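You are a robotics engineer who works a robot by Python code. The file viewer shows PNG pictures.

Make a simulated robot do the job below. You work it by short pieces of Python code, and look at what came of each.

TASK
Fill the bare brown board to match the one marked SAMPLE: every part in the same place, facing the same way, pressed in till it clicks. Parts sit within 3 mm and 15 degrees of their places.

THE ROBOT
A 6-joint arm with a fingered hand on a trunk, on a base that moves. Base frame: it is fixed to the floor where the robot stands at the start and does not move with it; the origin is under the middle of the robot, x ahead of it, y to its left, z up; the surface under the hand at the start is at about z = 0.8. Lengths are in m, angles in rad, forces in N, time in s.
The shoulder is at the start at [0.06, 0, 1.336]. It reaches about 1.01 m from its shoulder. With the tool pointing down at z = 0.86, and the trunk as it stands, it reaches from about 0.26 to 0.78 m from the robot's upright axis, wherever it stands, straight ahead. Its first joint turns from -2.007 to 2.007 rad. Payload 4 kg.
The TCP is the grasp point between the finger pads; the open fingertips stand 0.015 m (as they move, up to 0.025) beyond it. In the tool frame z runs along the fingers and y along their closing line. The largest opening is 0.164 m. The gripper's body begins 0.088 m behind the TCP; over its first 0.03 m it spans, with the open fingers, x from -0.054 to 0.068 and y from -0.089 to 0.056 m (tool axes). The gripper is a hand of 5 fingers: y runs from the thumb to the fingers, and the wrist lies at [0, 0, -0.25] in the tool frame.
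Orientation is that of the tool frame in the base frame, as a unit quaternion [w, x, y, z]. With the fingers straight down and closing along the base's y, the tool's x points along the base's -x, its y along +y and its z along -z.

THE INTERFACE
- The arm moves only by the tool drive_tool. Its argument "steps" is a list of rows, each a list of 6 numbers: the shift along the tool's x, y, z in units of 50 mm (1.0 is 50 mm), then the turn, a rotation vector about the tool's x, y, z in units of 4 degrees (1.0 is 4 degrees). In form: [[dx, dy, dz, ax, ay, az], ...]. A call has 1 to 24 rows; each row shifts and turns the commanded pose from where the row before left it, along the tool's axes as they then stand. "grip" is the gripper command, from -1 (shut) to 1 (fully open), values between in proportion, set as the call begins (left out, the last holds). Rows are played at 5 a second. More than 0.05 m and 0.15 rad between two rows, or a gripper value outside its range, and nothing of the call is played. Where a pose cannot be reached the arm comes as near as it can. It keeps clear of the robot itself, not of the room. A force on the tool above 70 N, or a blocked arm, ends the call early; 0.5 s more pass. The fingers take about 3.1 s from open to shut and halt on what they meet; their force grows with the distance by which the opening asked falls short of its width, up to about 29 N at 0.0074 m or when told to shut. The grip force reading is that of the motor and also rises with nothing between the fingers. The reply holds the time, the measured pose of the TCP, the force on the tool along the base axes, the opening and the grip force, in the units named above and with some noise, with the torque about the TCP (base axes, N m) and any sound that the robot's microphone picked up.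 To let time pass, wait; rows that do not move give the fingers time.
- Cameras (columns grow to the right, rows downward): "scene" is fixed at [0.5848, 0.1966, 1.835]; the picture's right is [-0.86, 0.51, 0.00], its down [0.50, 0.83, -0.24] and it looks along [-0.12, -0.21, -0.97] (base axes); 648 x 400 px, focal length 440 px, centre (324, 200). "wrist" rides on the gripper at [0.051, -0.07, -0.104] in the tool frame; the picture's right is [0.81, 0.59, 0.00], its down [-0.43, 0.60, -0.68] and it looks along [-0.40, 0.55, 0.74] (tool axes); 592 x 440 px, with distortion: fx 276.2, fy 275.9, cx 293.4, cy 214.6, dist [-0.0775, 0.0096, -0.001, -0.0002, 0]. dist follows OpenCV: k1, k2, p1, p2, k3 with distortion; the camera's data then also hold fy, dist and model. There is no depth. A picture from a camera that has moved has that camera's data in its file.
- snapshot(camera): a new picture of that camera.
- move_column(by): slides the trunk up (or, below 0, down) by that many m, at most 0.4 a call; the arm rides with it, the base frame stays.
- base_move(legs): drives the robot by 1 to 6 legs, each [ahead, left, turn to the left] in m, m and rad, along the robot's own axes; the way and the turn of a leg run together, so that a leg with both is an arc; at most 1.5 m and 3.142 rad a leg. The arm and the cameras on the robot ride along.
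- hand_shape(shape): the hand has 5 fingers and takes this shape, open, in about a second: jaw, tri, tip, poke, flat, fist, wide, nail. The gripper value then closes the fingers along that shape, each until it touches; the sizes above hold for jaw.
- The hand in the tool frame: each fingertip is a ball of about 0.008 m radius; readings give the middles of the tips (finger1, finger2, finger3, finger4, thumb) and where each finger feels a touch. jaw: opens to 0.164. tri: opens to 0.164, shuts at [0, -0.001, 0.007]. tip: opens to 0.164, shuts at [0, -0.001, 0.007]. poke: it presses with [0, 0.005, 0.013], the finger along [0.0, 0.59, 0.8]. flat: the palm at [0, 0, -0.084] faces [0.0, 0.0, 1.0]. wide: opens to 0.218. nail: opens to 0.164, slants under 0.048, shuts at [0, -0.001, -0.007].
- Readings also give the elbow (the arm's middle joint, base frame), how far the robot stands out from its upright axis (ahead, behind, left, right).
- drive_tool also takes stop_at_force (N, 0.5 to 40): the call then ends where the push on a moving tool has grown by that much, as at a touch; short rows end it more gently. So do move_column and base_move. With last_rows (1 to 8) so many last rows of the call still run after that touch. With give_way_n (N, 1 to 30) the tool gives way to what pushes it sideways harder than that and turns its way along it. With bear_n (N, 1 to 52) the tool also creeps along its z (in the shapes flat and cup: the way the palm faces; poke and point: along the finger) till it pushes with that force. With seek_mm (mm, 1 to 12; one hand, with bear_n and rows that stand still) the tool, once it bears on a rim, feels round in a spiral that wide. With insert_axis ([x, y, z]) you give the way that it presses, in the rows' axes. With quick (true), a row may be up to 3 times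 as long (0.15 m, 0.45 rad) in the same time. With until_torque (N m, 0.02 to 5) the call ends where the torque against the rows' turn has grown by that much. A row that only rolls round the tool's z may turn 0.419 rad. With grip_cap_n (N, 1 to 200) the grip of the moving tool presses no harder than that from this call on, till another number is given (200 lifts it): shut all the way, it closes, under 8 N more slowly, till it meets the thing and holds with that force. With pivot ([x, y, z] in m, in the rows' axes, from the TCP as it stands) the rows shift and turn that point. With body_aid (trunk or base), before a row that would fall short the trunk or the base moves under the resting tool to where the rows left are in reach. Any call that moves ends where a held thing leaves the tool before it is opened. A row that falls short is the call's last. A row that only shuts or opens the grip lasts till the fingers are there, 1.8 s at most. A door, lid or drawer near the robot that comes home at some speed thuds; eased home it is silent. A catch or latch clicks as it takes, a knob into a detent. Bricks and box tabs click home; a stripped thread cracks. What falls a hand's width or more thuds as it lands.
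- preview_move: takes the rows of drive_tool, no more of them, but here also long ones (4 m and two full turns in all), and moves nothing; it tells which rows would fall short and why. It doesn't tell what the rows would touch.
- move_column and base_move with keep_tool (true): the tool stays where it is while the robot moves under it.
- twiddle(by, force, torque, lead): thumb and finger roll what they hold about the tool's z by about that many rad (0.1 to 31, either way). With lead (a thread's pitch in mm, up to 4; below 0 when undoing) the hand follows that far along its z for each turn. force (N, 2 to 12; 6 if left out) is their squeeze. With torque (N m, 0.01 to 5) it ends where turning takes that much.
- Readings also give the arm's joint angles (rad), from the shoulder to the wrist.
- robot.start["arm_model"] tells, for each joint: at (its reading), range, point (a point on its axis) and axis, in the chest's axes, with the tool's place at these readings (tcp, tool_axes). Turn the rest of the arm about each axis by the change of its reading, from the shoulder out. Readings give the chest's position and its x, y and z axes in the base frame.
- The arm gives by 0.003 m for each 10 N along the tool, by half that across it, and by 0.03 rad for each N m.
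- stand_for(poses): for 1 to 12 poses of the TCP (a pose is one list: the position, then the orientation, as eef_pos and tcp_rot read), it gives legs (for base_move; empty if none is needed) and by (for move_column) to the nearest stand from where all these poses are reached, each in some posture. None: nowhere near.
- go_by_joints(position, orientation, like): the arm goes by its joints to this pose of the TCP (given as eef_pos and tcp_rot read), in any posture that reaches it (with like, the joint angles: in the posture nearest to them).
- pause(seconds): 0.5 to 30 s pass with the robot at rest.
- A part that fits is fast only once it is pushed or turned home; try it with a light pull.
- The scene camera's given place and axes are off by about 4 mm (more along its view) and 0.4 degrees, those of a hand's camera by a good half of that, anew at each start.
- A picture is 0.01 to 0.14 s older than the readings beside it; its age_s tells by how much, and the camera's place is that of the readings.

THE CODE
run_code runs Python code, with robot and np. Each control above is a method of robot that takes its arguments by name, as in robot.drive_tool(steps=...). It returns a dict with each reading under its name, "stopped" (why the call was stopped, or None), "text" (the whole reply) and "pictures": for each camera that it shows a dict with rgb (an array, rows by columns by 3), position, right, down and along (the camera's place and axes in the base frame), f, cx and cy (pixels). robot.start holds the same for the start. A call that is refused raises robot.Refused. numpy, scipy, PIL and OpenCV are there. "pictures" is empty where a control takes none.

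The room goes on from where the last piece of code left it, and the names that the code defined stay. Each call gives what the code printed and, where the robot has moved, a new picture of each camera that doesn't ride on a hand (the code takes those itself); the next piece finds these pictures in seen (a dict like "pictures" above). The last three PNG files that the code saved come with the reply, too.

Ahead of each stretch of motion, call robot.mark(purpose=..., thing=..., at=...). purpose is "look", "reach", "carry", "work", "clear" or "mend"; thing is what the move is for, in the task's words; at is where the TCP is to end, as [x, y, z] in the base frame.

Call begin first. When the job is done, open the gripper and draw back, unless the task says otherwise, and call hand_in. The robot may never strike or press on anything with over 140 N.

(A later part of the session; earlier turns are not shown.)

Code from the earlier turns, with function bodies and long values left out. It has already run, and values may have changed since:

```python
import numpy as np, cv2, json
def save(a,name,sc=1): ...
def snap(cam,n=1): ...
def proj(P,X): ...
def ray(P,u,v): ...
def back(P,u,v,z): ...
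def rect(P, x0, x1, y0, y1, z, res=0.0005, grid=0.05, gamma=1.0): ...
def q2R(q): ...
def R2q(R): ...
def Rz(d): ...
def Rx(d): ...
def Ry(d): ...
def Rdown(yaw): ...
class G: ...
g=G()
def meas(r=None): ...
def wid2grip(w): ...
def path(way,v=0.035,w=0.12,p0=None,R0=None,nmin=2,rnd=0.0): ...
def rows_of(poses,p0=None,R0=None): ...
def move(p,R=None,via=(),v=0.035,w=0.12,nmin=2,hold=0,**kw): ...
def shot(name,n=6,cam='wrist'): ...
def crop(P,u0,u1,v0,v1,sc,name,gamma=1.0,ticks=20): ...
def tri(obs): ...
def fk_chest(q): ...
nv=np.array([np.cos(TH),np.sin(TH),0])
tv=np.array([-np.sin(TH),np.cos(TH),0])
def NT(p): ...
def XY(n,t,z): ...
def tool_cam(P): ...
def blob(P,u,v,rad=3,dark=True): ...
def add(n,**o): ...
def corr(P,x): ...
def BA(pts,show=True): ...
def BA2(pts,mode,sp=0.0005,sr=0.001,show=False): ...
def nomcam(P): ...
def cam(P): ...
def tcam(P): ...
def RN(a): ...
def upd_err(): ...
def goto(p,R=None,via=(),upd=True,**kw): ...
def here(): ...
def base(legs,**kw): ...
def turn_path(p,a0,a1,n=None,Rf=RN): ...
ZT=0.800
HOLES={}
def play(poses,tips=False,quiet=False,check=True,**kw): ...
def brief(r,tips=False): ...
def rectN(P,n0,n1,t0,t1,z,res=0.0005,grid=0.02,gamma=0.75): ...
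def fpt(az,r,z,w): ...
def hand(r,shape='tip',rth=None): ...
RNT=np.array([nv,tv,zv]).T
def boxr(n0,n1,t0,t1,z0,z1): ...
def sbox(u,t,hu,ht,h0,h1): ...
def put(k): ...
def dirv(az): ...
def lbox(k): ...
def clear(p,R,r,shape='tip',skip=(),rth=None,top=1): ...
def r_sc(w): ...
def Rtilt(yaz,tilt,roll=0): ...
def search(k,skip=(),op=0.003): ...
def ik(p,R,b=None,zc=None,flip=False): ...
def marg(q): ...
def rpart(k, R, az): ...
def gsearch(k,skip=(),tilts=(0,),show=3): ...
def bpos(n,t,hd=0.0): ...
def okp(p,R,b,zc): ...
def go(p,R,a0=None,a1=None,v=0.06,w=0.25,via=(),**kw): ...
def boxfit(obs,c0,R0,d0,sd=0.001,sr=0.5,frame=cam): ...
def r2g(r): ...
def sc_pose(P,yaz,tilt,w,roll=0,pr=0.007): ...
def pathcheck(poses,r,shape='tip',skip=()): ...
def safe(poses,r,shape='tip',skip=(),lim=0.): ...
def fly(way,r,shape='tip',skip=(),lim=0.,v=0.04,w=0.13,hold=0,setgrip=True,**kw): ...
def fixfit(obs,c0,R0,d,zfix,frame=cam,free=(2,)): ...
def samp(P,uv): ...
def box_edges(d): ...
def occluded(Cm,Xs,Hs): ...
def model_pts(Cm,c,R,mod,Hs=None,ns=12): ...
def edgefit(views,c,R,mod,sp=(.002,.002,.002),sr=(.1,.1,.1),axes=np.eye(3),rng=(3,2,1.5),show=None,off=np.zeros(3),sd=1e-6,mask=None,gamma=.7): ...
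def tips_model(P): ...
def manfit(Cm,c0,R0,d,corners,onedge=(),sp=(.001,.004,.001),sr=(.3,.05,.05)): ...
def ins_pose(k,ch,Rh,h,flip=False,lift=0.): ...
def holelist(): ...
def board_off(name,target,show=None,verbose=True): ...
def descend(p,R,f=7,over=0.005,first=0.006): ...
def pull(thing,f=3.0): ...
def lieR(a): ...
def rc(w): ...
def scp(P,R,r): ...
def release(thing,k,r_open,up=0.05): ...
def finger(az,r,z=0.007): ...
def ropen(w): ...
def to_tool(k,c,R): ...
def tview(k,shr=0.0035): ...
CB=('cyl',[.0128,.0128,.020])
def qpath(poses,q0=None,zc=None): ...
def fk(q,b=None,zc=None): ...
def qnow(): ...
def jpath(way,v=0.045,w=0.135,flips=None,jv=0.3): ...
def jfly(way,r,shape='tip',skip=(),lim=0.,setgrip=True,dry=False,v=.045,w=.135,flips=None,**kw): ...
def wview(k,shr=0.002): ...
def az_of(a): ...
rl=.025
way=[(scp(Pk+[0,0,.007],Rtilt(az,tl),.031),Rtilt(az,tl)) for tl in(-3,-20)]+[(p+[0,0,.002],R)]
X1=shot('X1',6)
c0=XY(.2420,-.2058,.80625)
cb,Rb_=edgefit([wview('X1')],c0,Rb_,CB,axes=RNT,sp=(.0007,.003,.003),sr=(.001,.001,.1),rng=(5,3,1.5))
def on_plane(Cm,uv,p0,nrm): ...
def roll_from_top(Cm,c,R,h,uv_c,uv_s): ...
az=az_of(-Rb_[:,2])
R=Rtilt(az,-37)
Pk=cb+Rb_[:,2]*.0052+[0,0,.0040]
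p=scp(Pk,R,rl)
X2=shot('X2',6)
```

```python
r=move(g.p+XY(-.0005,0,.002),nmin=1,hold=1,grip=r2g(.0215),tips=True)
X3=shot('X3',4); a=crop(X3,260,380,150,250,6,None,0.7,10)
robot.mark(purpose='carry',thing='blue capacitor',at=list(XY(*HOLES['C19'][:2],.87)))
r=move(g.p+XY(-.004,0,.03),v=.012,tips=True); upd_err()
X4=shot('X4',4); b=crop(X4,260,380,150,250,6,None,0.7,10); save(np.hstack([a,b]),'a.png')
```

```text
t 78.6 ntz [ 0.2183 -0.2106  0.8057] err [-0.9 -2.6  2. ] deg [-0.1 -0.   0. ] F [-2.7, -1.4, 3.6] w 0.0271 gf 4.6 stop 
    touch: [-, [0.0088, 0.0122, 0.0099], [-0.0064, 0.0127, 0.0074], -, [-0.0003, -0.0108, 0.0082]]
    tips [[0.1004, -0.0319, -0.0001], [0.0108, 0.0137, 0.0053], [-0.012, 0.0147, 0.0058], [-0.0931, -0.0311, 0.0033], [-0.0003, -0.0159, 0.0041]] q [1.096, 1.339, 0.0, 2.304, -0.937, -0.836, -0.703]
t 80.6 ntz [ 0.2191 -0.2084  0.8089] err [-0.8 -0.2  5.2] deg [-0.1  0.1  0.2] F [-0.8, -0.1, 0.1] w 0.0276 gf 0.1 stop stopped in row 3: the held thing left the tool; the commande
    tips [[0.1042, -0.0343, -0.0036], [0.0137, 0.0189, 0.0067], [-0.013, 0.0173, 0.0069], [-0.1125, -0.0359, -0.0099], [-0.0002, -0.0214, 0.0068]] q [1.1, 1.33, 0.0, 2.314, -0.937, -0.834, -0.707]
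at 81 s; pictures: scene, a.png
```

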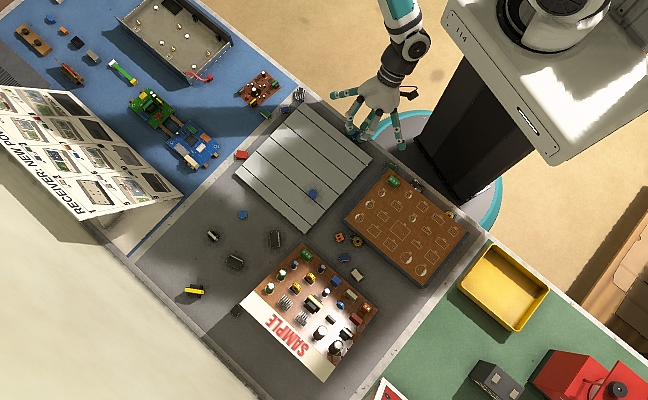

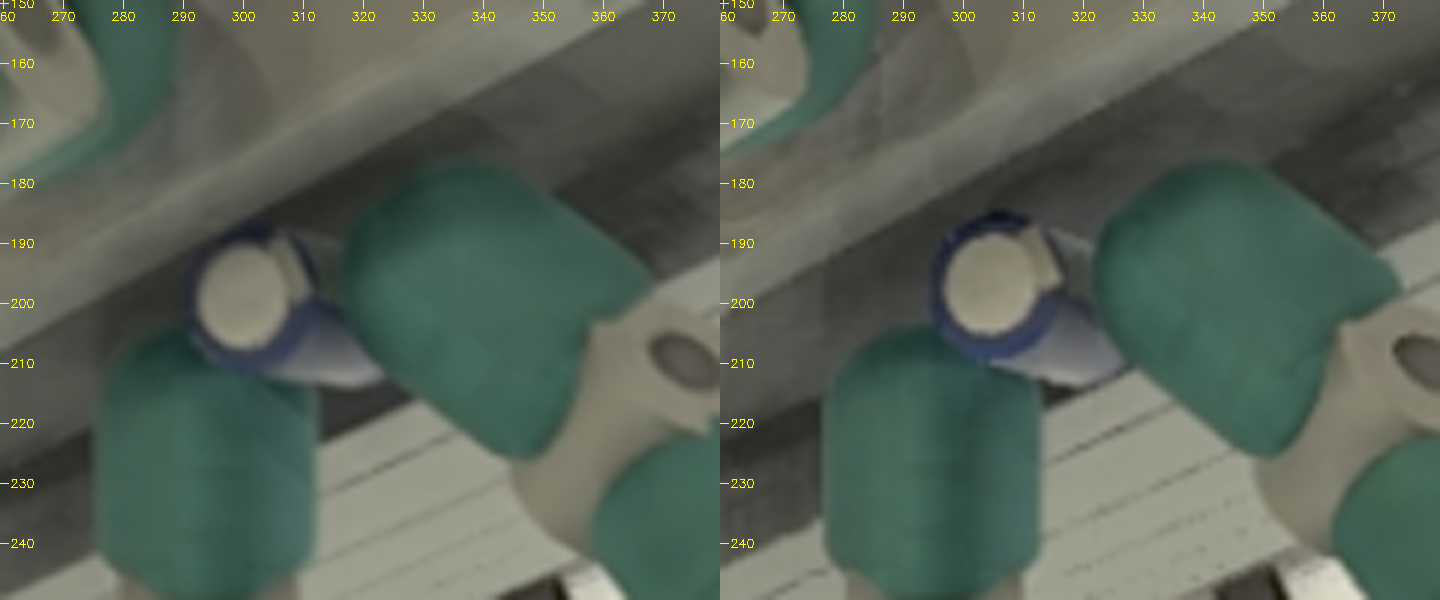

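```python
g.R=Rtilt(az,-37)
def edge_ref(k,uvs,what):
    Cm=cam(k); return [NT(on_plane(Cm,uv,XY(what,0,0),nv)).round(4) for uv in uvs]
crop(X4,230,440,120,270,6.5,'b.png',0.7,10)
c1,R1=edgefit([wview('X4')],XY(.237,-.2075,.8055),Rb_,CB,axes=RNT,sp=(.005,.003,.003),sr=(.001,.05,.1),rng=(6,3,1.5),show='a.png'); print(NT(c1),R1[:,2]@RNT)
S_=shot('SX',10,'scene'); crop(S_,330,380,115,165,16,'c.png',0.7,5)
```

```text
fit d [-1.3 -2.2  2.1] rot [ -0.   -1.3 -20.8] sd [2.1 0.6 0.7] [0.1 1.1 1.3] n 28 rms 0.75 dims [12.8 12.8 20. ]
[ 0.2357 -0.2097  0.8076] [-0.954   0.2989 -0.0222]
at 81 s; pictures: b.png, a.png, c.png
```

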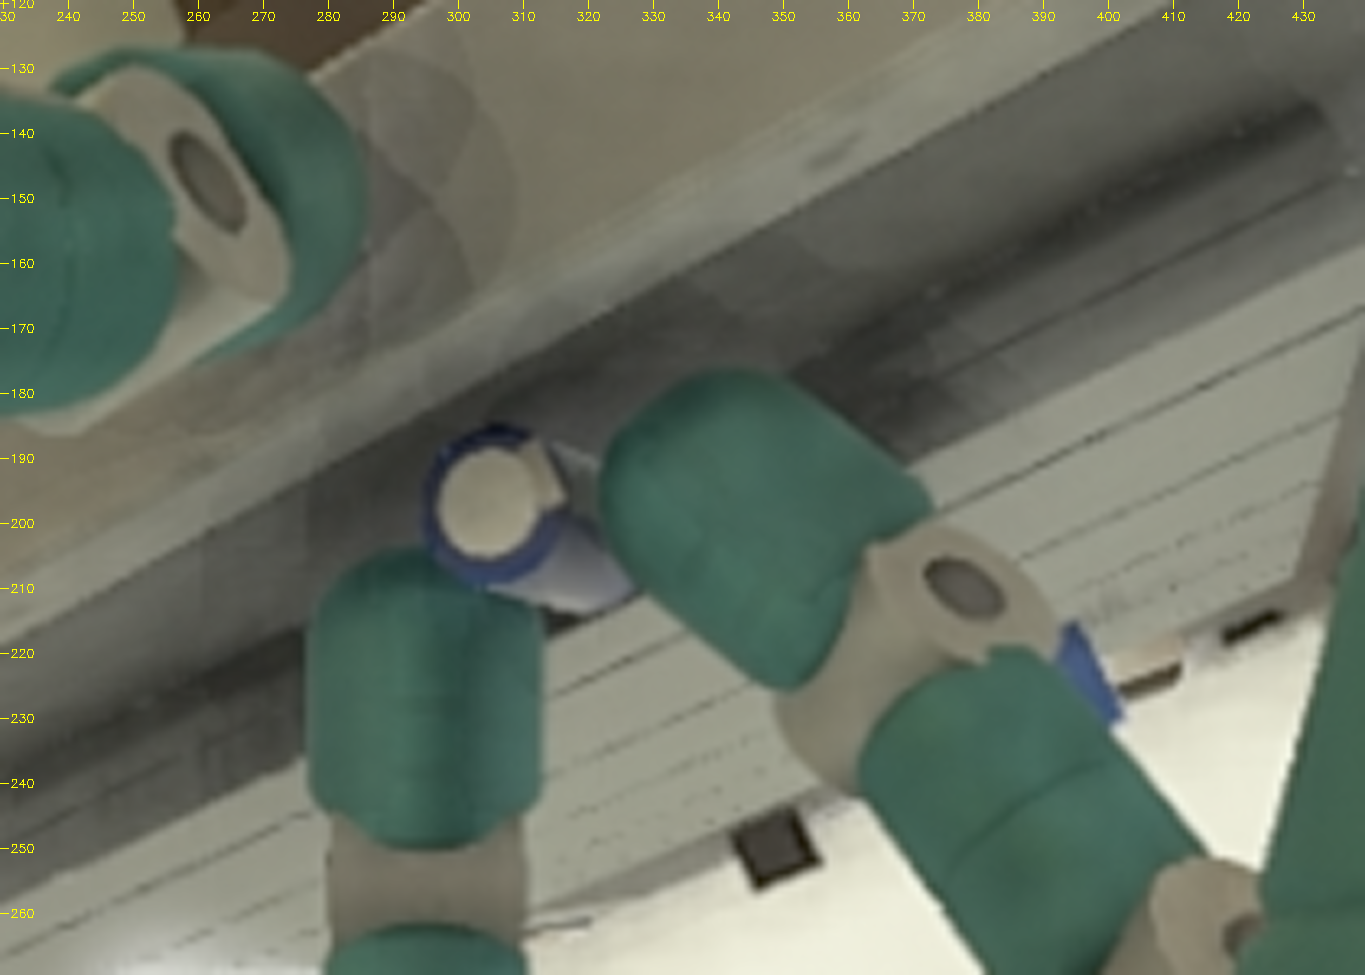

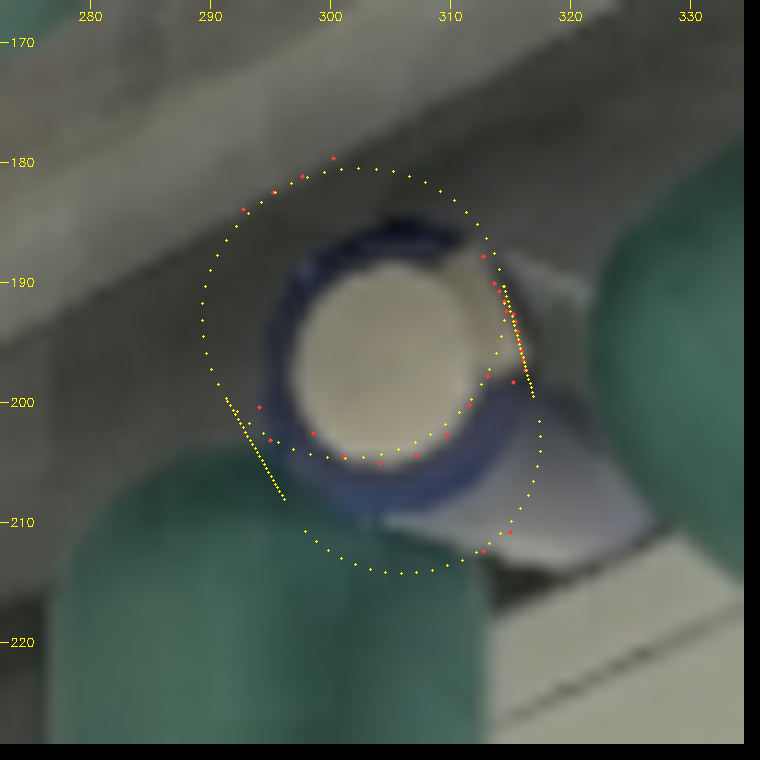

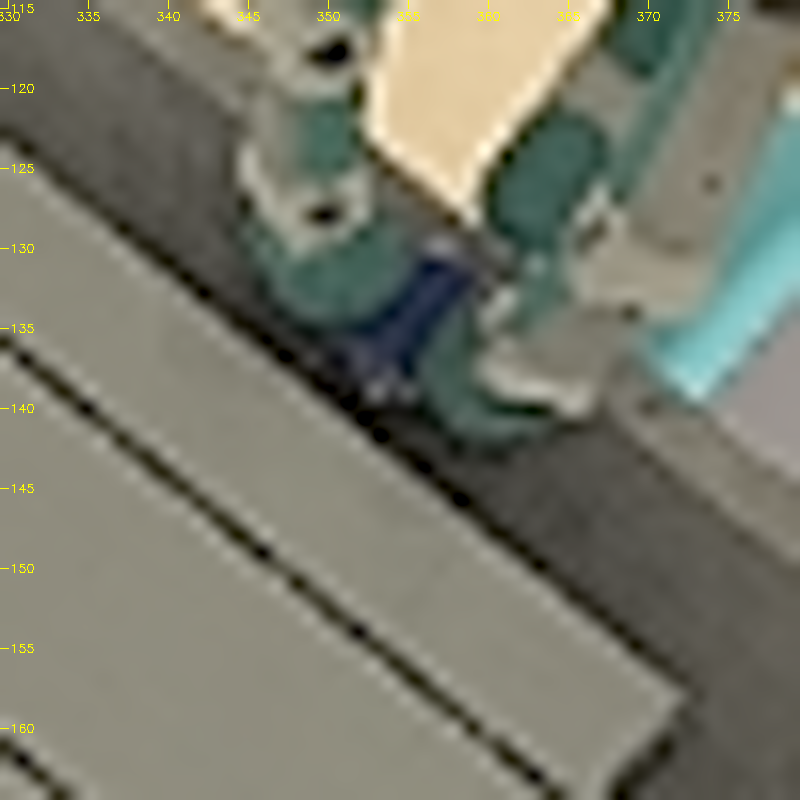

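```python
r=move(g.p+XY(-.004,0,.028),v=.008,tips=True); upd_err()
X5=shot('X5',4); a=crop(X5,260,380,150,250,6,None,0.7,10)
r=move(g.p+XY(0,0,.03),v=.012,grip=r2g(.018),tips=True); upd_err()
X6=shot('X6',6); b=crop(X6,260,380,150,250,6,None,0.7,10); save(np.hstack([a,b]),'a.png')
```

```text
t 82.5 ntz [ 0.2155 -0.2074  0.8366] err [ 0.1  1.  -0.3] deg [-0.1  0.1  0.2] F [-0.2, -0.6, 0.3] w 0.0272 gf 0.1 stop 
    tips [[0.1076, -0.0358, -0.0068], [0.0134, 0.0184, 0.0067], [-0.013, 0.0173, 0.0069], [-0.1121, -0.037, -0.0103], [-0.0002, -0.0214, 0.0068]] q [1.117, 1.243, 0.0, 2.389, -0.958, -0.82, -0.702]
t 84.0 ntz [ 0.2154 -0.2096  0.8664] err [ 0.6 -2.1 -0.2] deg [-0.1  0.1  0.2] F [0.3, 0.0, -0.7] w 0.0211 gf 7.9 stop 
    touch: [-, [0.0062, 0.0085, 0.0065], [-0.0058, 0.0077, 0.0061], -, [0.0004, -0.0041, 0.0062]]
    tips [[0.0955, -0.031, 0.0032], [0.0108, 0.0085, 0.0038], [-0.0111, 0.009, 0.0038], [-0.0974, -0.0321, 0.0017], [-0.0007, -0.0097, 0.0026]] q [1.119, 1.145, 0.0, 2.461, -0.979, -0.805, -0.67]
at 84 s; pictures: scene, a.png
```

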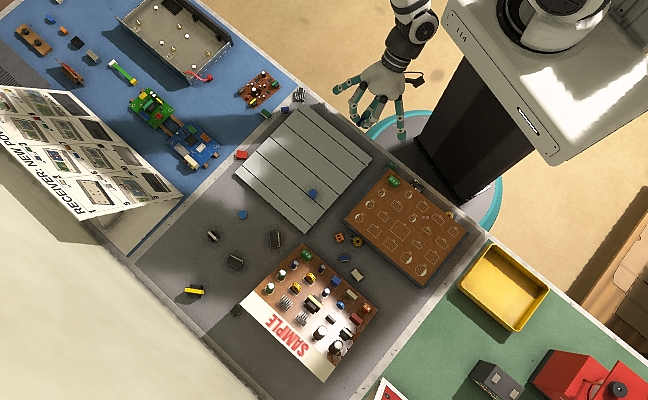

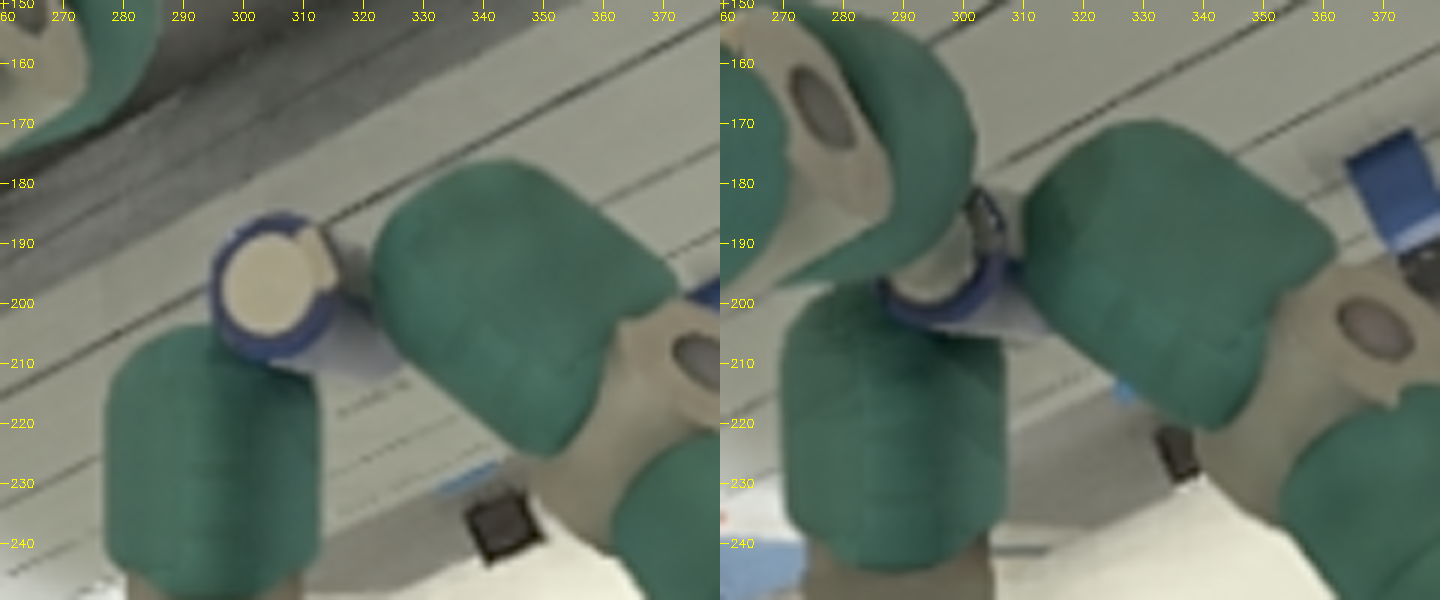

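```python
def guess_from_top(k,uv,Rt_,h,y_or=None,x0=0.0):
    Cm=tcam(k); top=on_plane(Cm,uv,np.array([x0,0,0]),np.array([1.,0,0])); return top-Rt_[:,2]*h/2
ct,Rt_=to_tool('X2',cb,Rb_); print(ct*1e3,Rt_.round(2))
c5=guess_from_top('X5',(304.3,197),Rt_,.02,x0=.0009); print(c5*1e3)
c5,R5=edgefit([tview('X5',.002)],c5,Rt_,CB,sp=(.0005,.002,.002),sr=(.1,.03,.03),rng=(2,1.5,1.5),show='a.png',gamma=.6); print(c5*1e3,R5[:,2])
X7=shot('X7',12); crop(X7,270,340,165,225,16,'b.png',0.55,5)
```

```text
[ 0.9331 21.4953 13.6375] [[-1.  -0.   0. ]
 [-0.   0.6 -0.8]
 [ 0.  -0.8 -0.6]]
[ 0.8714 15.3284 10.6476]
fit d [-0.2  1.7  1.3] rot [-0.8  1.4 -2.8] sd [0.4 0.6 0.8] [1.  2.4 2.3] n 46 rms 0.52 dims [12.8 12.8 20. ]
[ 0.6734 16.9846 11.9632] [-0.0509 -0.8054 -0.5906]
at 84 s; pictures: a.png, b.png
```

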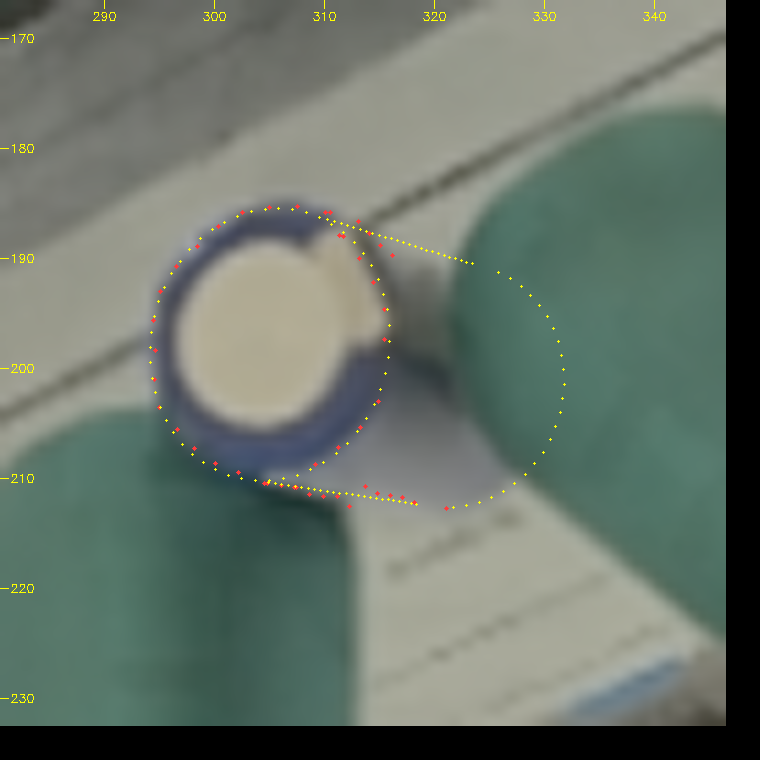

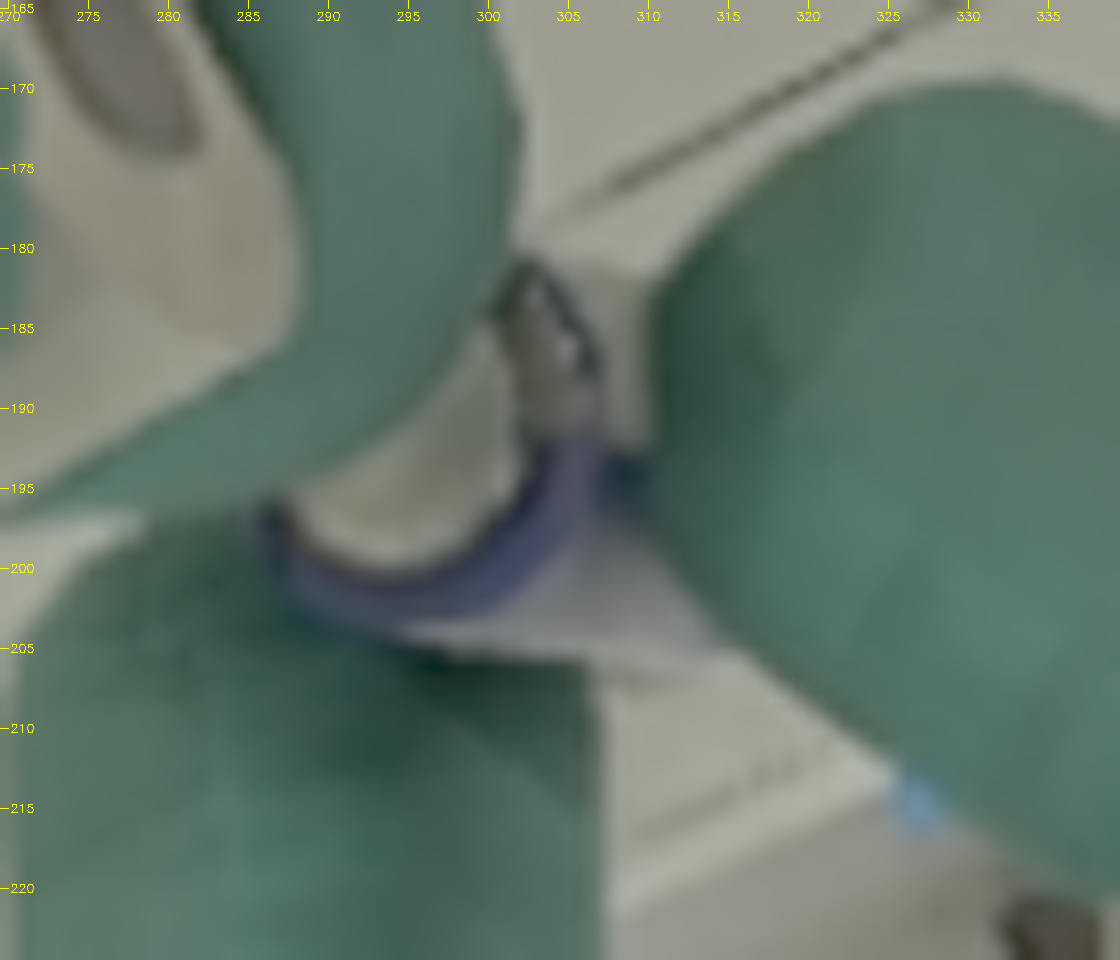

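```python
def with_stripe(R,ang): return R@Rz(ang)
ang,v=roll_from_top(tcam('X5'),c5,R5,.02,(304.3,197),(313.3,192.7)); R5s=with_stripe(R5,ang); print(ang,R5s.round(2))
c7=guess_from_top('X7',(295,192),R5s,.02,x0=-.0003)
c7,R7=edgefit([tview('X7',.001)],c7,R5s,CB,sp=(.0005,.002,.002),sr=(.1,.03,.05),rng=(2,1.5,1.5),show='b.png',gamma=.6); print(c7*1e3,R7[:,2])
p,R=ins_pose('C19',c7,R7,.020); print(NT(p),(RNT.T@R).round(2),clear(p,R,.013,top=3),clear(p,R,.03,top=2),ik(p,R))
way=[(XY(.255,-.11,.925),Rtilt(0,10)),(p+[0,0,.05],R),(p+[0,0,.012],R)]
r=jfly(way,.013,setgrip=False,tips=True)
Y=shot('Y',8); crop(Y,200,420,130,300,6,'a.png',0.7,10); do=board_off('Y','C19')
```

```text
175.33467344793283 [[ 1.    0.07 -0.05]
 [ 0.   -0.59 -0.81]
 [-0.09  0.8  -0.59]]
fit d [0.2 0.1 0.5] rot [ 0.5 -0.2  0.9] sd [0.5 1.  1. ] [2.4 1.7 2.5] n 16 rms 0.25 dims [12.8 12.8 20. ]
[0.3741 9.0996 9.4169] [-0.036  -0.801  -0.5975]
[ 0.2865 -0.0119  0.8679] [[-0.08  0.6  -0.8 ]
 [ 1.    0.02 -0.09]
 [-0.04 -0.8  -0.6 ]] [(np.float64(1.0), 'holder', 'f2'), (np.float64(14.4), 'bJ20', 'f3'), (np.float64(36.8), 'lhsF', 'f2')] [(np.float64(-9.4), 'holder', 'f2'), (np.float64(7.5), 'bJ20', 'f3')] [-0.3886  1.2492  0.      1.7396 -0.0273  1.0831  0.0398]
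clearance 13.0 ('holder', 'f2') 14 / 15
t 84.9 ntz [ 0.2153 -0.2055  0.866 ] err [-1.4  3.8 -0.4] deg [0.3 2.8 0.9] F [0.6, -0.1, -0.2] w 0.02 gf 0.1 stop stopped in row 3: the held thing left the tool; the commande
    touch: [-, [0.0059, 0.0164, 0.0092], [-0.0055, 0.0159, 0.0089], -, -]
    tips [[0.1116, -0.0361, -0.0095], [0.0111, 0.0165, 0.0073], [-0.0114, 0.016, 0.0068], [-0.1102, -0.0353, -0.0079], [-0.0007, -0.0182, 0.0072]] q [1.068, 1.122, 0.0, 2.464, -0.958, -0.763, -0.63]
numpy/_core/fromnumeric.py:3860: RuntimeWarning: Mean of empty slice.
  return _methods._mean(a, axis=axis, dtype=dtype,
numpy/_core/_methods.py:144: RuntimeWarning: invalid value encountered in scalar divide
  ret = ret.dtype.type(ret / rcount)
Traceback (most recent call last):
  File "code65", line 9, in <module>
    Y=shot('Y',8); crop(Y,200,420,130,300,6,'a.png',0.7,10); do=board_off('Y','C19')
                                                                ~~~~~~~~~^^^^^^^^^^^
  File "code46", line 14, in board_off
    o=np.array([x[2] for x in out]); med=np.median(o,0); ok=np.linalg.norm(o-med,axis=1)<.0012
                                                            ~~~~~~~~~~~~~~^^^^^^^^^^^^^^
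numpy.exceptions.AxisError: axis 1 is out of bounds for array of dimension 1
at 85 s; pictures: scene, b.png, a.png
```

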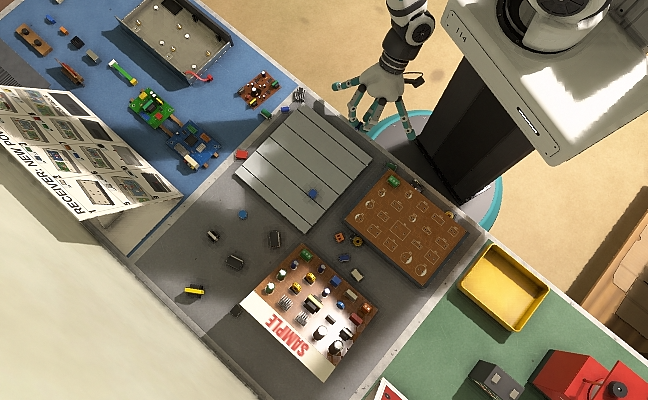

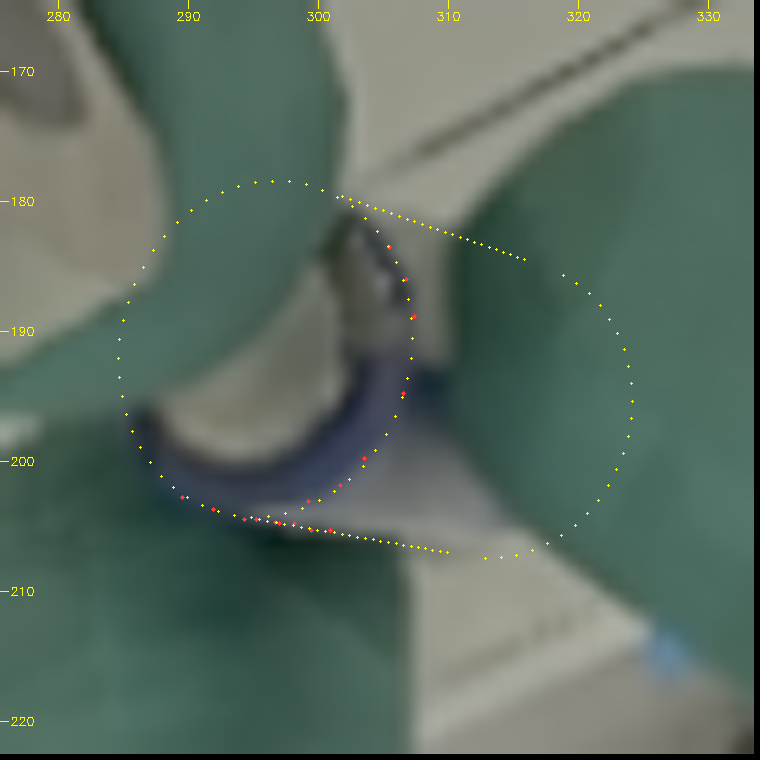

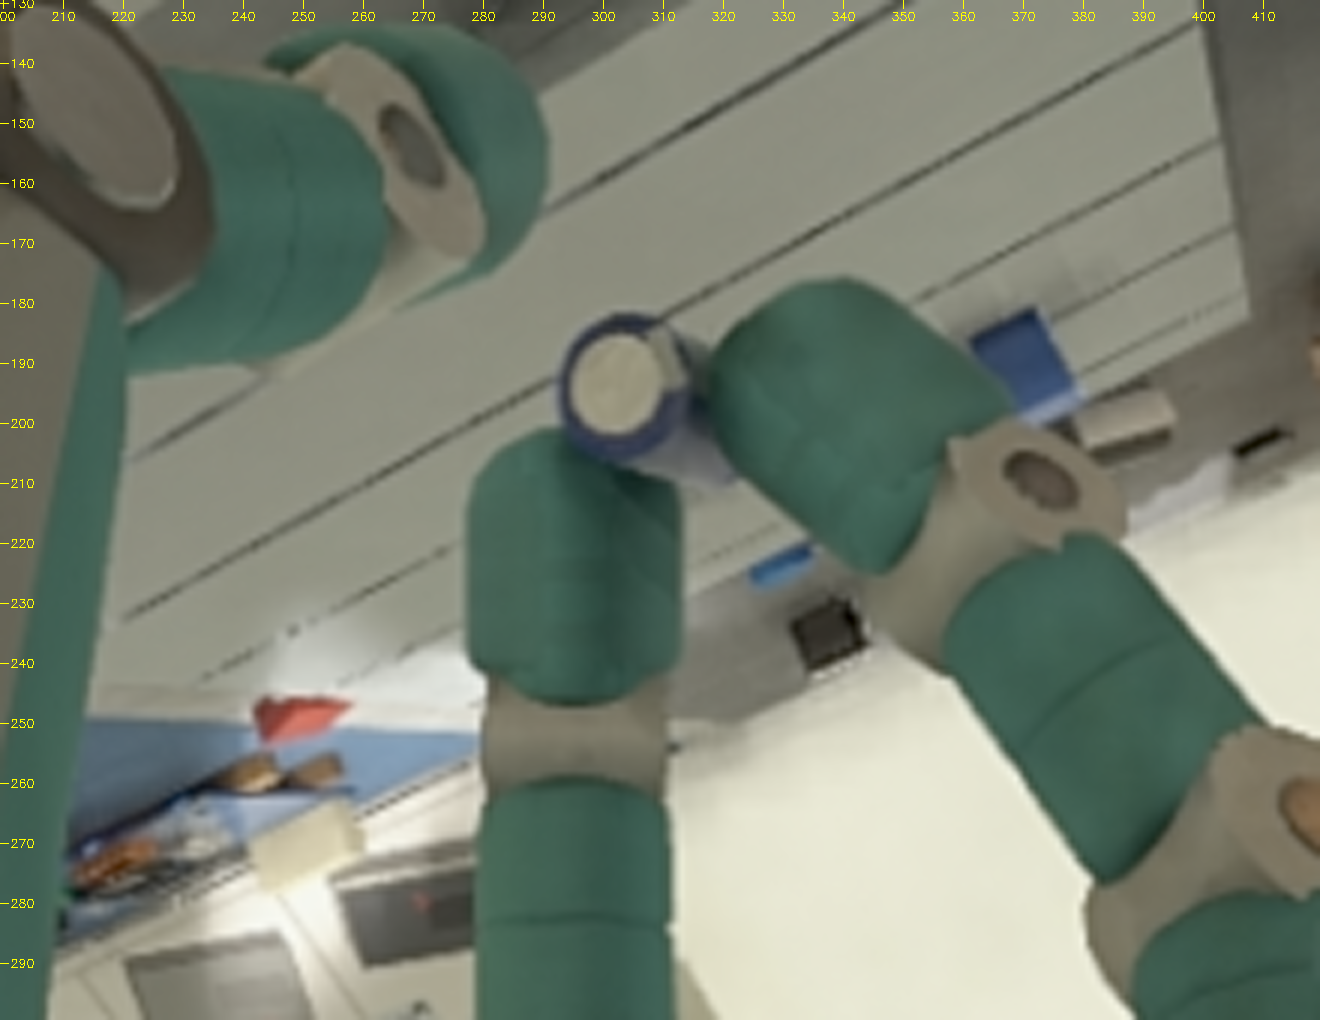

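```python
def refit_cap(k,uvc,uvs,R0,mod,x0=0.0003,show='b.png',sr=(.08,.03,.04)):
    h=mod[1][2]; c=guess_from_top(k,uvc,R0,h,x0=x0)
    c,R=edgefit([tview(k,.002)],c,R0,mod,sp=(.0005,.002,.002),sr=sr,rng=(2,1.5,1.5),show=show,gamma=.6)
    ang,v=roll_from_top(tcam(k),c,R,h,uvc,uvs); R=with_stripe(R,ang); print('roll',round(ang,1),'c',(c*1e3).round(1),'axis',R[:,2].round(3),'stripe',R[:,0].round(3)); return c,R
c7,R7=refit_cap('Y',(302.3,193.5),(311,189),R5s,CB)
p,R=ins_pose('C19',c7,R7,.020); print(NT(p),(RNT.T@R).round(2),clear(p,R,.019,top=3),clear(p,R,.03,top=2),ik(p,R))
way=[(XY(.255,-.11,.925),Rtilt(0,10)),(p+[0,0,.05],R),(p+[0,0,.012],R)]
r=jfly(way,.019,setgrip=False,tips=True)
Y=shot('Y2',8); crop(Y,200,420,130,300,6,'a.png',0.7,10); do=board_off('Y2','C19')
```

```text
fit d [ 0.4  0.3 -1.1] rot [-2.6 -0.2  0.6] sd [0.5 0.6 0.9] [1.4 1.6 1.7] n 38 rms 0.48 dims [12.8 12.8 20. ]
roll 1.6 c [ 1.2 14.9 11.9] axis [-0.04  -0.832 -0.554] stripe [ 0.998 -0.006 -0.064]
[ 0.2861 -0.0125  0.874 ] [[-0.05  0.56 -0.83]
 [ 1.   -0.01 -0.06]
 [-0.04 -0.83 -0.55]] [(np.float64(2.4), 'holder', 'f2'), (np.float64(10.4), 'bJ20', 'f3'), (np.float64(39.3), 'lhsF', 'f2')] [(np.float64(-4.5), 'holder', 'f2'), (np.float64(5.7), 'bJ20', 'f3')] [-0.3736  1.2671  0.      1.706  -0.0129  1.1525  0.0458]
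clearance 12.0 ('bJ20', 'f3') 14 / 15
t 89.8 ntz [ 0.2868 -0.0134  0.885 ] err [ 1.  -0.7 -1. ] deg [-0.1 -0.3  0.2] F [0.3, -0.4, 0.1] w 0.0194 gf 0.0 stop 
    touch: [-, [0.0048, 0.013, 0.0088], [-0.0062, 0.0144, 0.009], -, -]
    tips [[0.1116, -0.0361, -0.0095], [0.0108, 0.0139, 0.0059], [-0.0105, 0.0144, 0.0071], [-0.1108, -0.0357, -0.0089], [-0.0007, -0.0182, 0.0072]] q [-0.379, 1.232, 0.0, 1.733, -0.014, 1.155, 0.049]
board offset mm [0.87 1.75] [('K18', -1, [0.8, 1.7]), ('L14', 1, [0.9, 1.7]), ('L14', -1, [0.9, 1.7]), ('K18', 1, [0.8, 1.9]), ('C13', -1, [0.9, 1.9]), ('F17', -1, [0.6, 1.6]), ('L9', 1, [1.3, 1.8])]
at 90 s; pictures: scene, b.png, a.png
```

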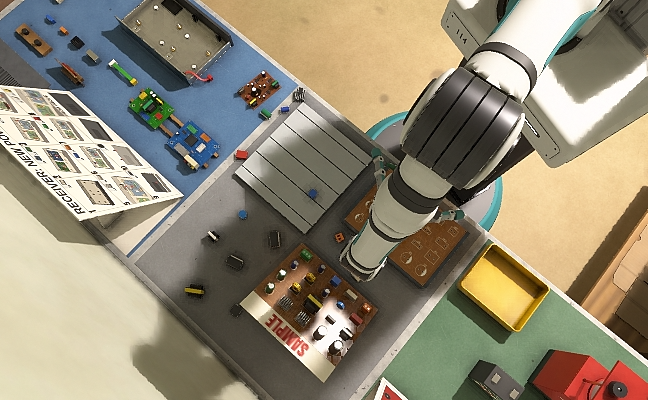

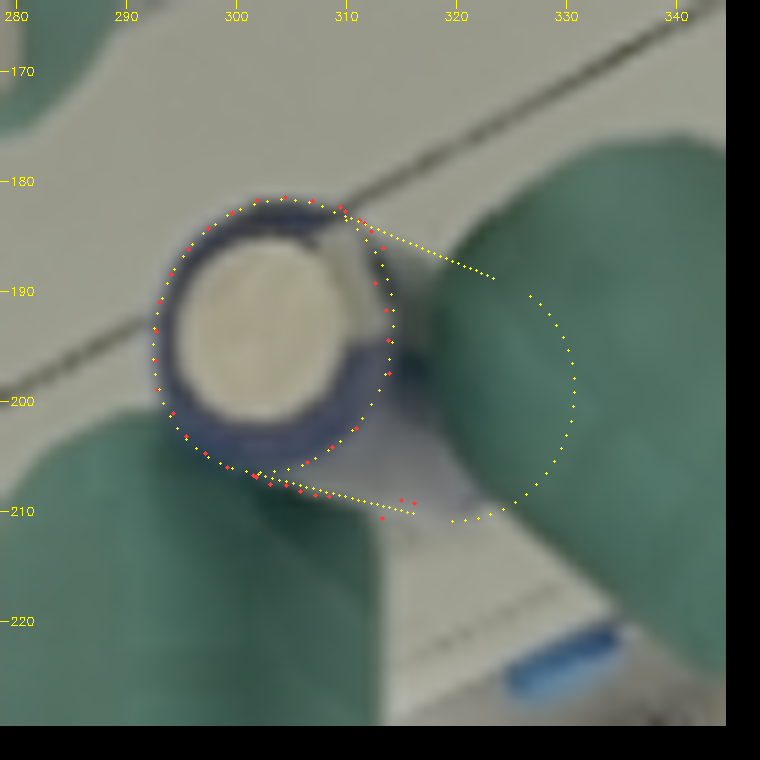

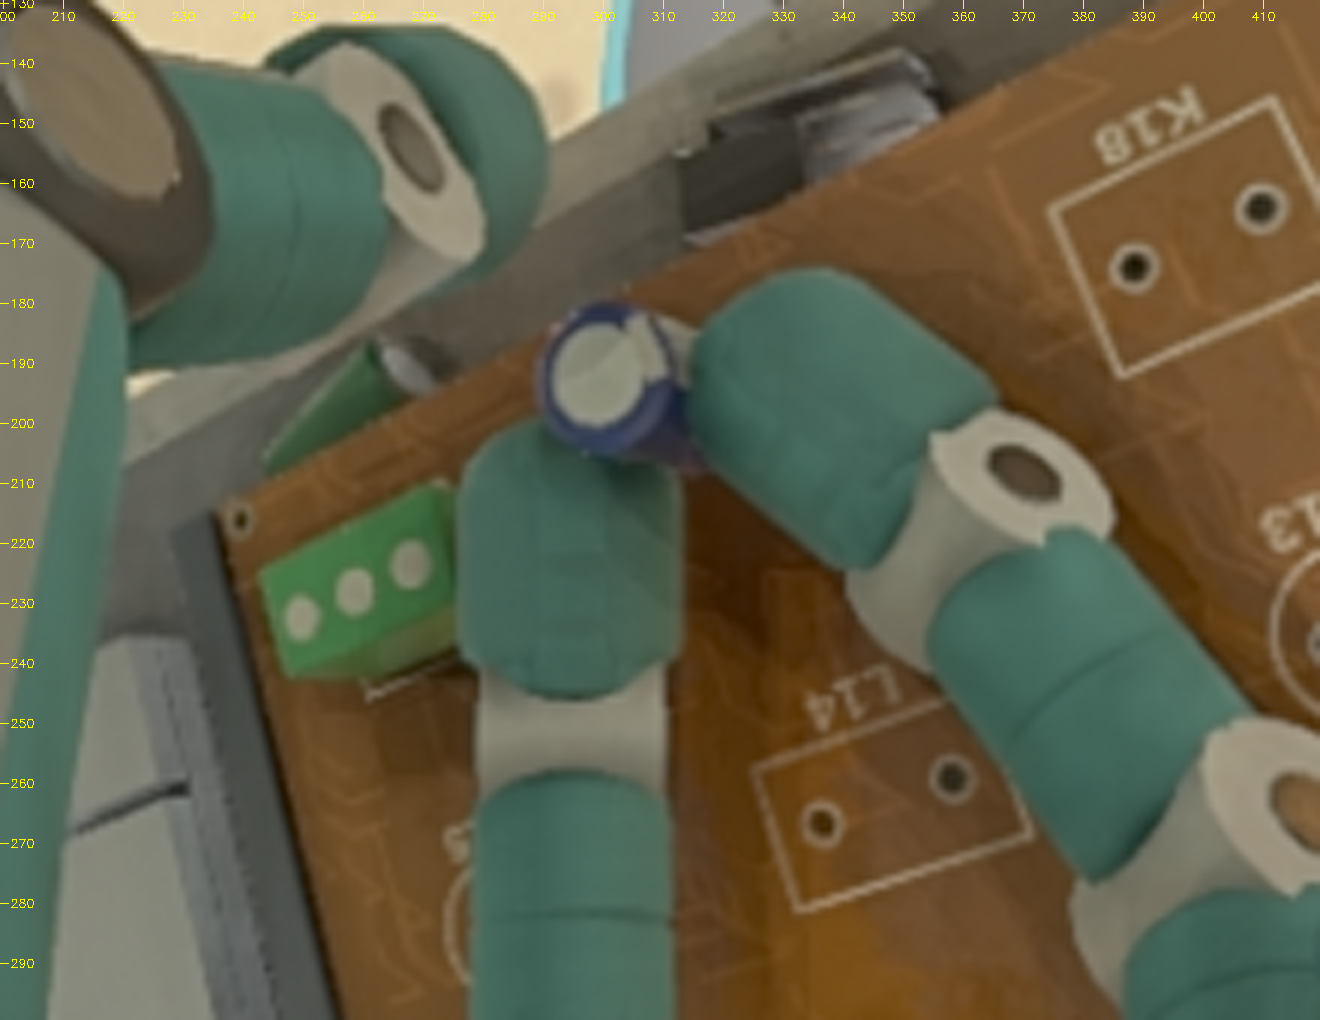

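```python
c7,R7=refit_cap('Y2',(299.3,192),(308,187.3),R7,CB,x0=0.0002,sr=(.04,.03,.03))
p,R=ins_pose('C19',c7,R7,.020); p=p+do
robot.mark(purpose='work',thing='blue capacitor',at=list(p))
r=descend(p,R,over=.004)
O=shot('O',6); crop(O,250,390,150,270,8,'a.png',0.7,10); board_off('O','C19')
```

```text
fit d [-0.   0.6  0.7] rot [ 1.9  0.8 -1.4] sd [0.4 0.6 0.8] [1.5 1.8 1.8] n 37 rms 0.5 dims [12.8 12.8 20. ]
roll 0.1 c [ 0.6 12.9 12. ] axis [-0.068 -0.811 -0.58 ] stripe [ 0.997 -0.029 -0.077]
t 92.9 ntz [ 0.288  -0.0089  0.8719] err [ -0.3   4.7 -13.1] deg [-1.1 -2.3  0.1] F [-0.9, -2.6, 5.1] w 0.0193 gf 0.0 stop stopped in row 11: the force on the tool changed by as much 
    touch: [-, [0.0213, 0.0336, -0.0028], [-0.0063, 0.0138, 0.0093], -, -]
    heard: snap
vs seat (n,t,z mm) [ 0.4  0.8 -0.6]
board offset mm [0.87 2.07] [('K18', -1, [0.9, 1.9]), ('L14', 1, [0.9, 2.2]), ('L14', -1, [0.8, 2.2]), ('K18', 1, [0.9, 2.1]), ('C15', -1, [1.0, 2.1]), ('F17', -1, [0.7, 1.8])]
at 93 s; pictures: scene, b.png, a.png
```

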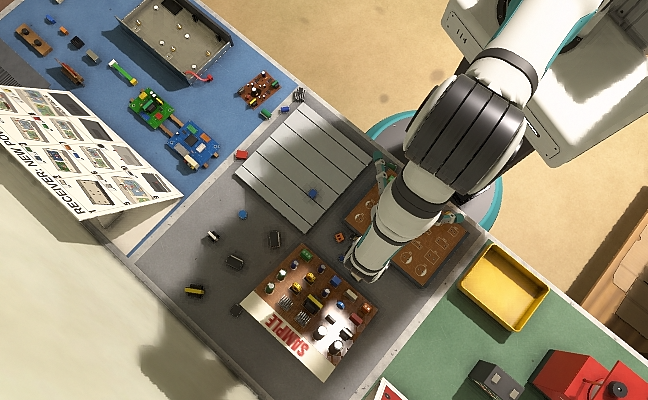

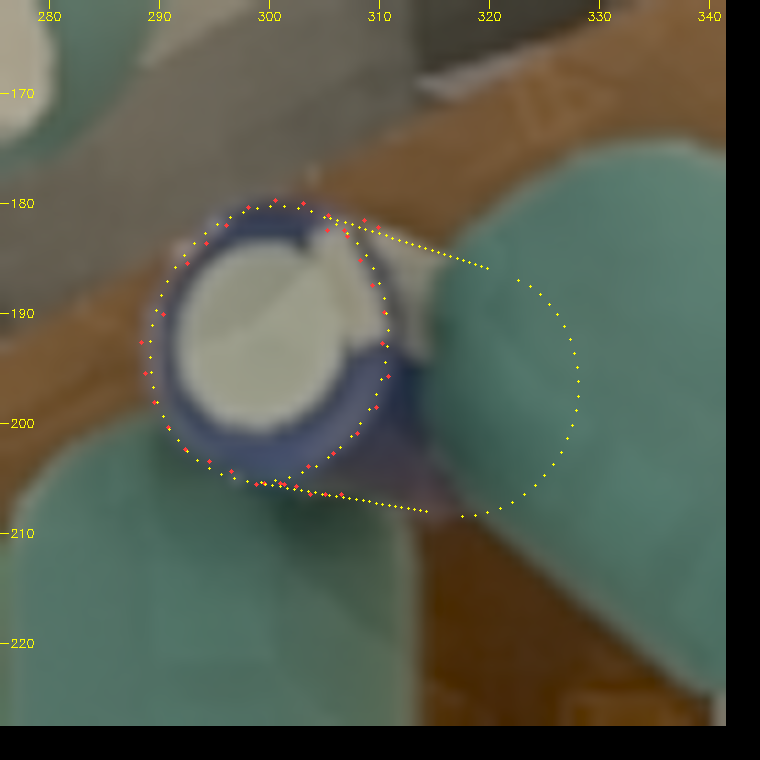

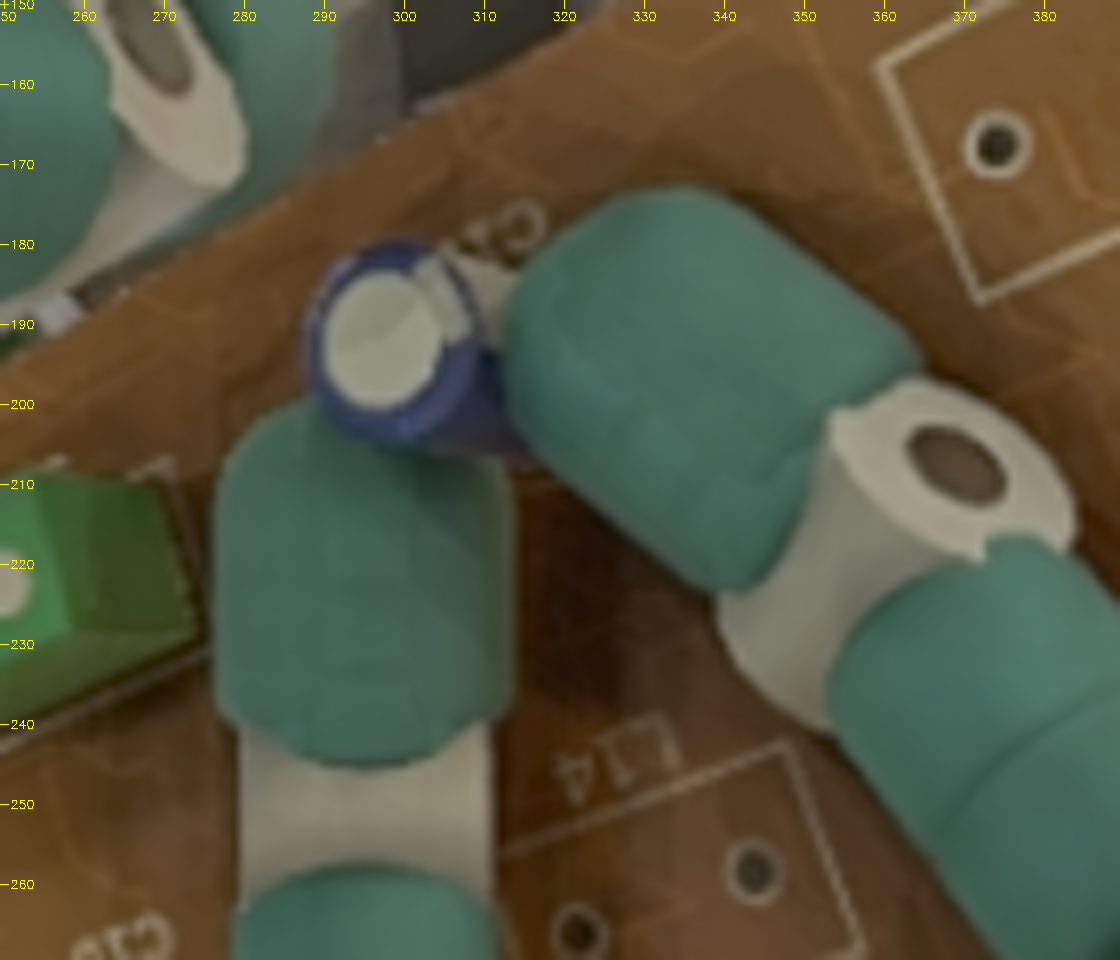

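```python
def pull(thing,f=2.5):
    robot.mark(purpose='work',thing=thing,at=list(here()+[0,0,.002])); z0=meas()[0][2]; f0=max(0,g.last['wrist_force'][2])
    r=move(g.p+[0,0,0.0035+f0*.0003],v=0.0012,stop_at_force=f+f0); print('pull: rose mm',round((meas()[0][2]-z0)*1e3,1),'held' if r['stopped'] and 'force' in r['stopped'] else 'NOT STOPPED'); return r
def touches(r):
    l=[x for x in r['text'].split('\n') if x.startswith('touch')]; return l[0] if l else None
def release(thing,k,r0,r1,up=0.05):
    robot.mark(purpose='clear',thing=thing,at=list(here()+[0,0,up]))
    y=g.R[:,1]; a=min(r1,r0+.0045)
    r=move(g.p,nmin=1,grip=r2g(a))
    dz=max(0,-y[2])*.809*(r1-r0)-.002
    r=move(g.p+[0,0,max(dz,0)],nmin=2,hold=1,grip=r2g(r1))
    if k: put(k)
    return r
r=pull('blue capacitor')
r=release('blue capacitor','C19',.018,.031)
O=shot('O',6); crop(O,250,390,150,270,6,'a.png',0.7,10)
```

```text
t 94.6 ntz [ 0.2872 -0.0098  0.8763] err [-0.5 -1.1 -0.6] deg [-0.3  0.1  0.1] F [-0.9, -0.4, -2.4] w 0.0198 gf 0.1 stop 
    touch: [-, [0.0062, 0.0174, 0.0129], [-0.0059, 0.0169, 0.0116], -, -]
pull: rose mm 4.4 NOT STOPPED
t 95.7 ntz [ 0.2862 -0.008   0.877 ] err [-2.   0.3  0.1] deg [-0.2  0.2  0.1] F [-1.6, 0.6, 1.4] w 0.0292 gf 0.0 stop 
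    mean force: [-1.7, -0.23, -0.14]
    touch: [-, [0.0064, 0.0175, 0.0101], [-0.0046, 0.0148, 0.0083], -, -]
    heard: pop
t 97.0 ntz [ 0.2883 -0.0096  0.8838] err [ 0.5 -0.6  0.3] deg [-0.2 -0.1  0.2] F [0.8, -0.5, 3.6] w 0.0494 gf 0.1 stop 
    touch: [-, [0.0276, 0.0484, -0.0037], -, -, -]
at 97 s; pictures: scene, a.png
```

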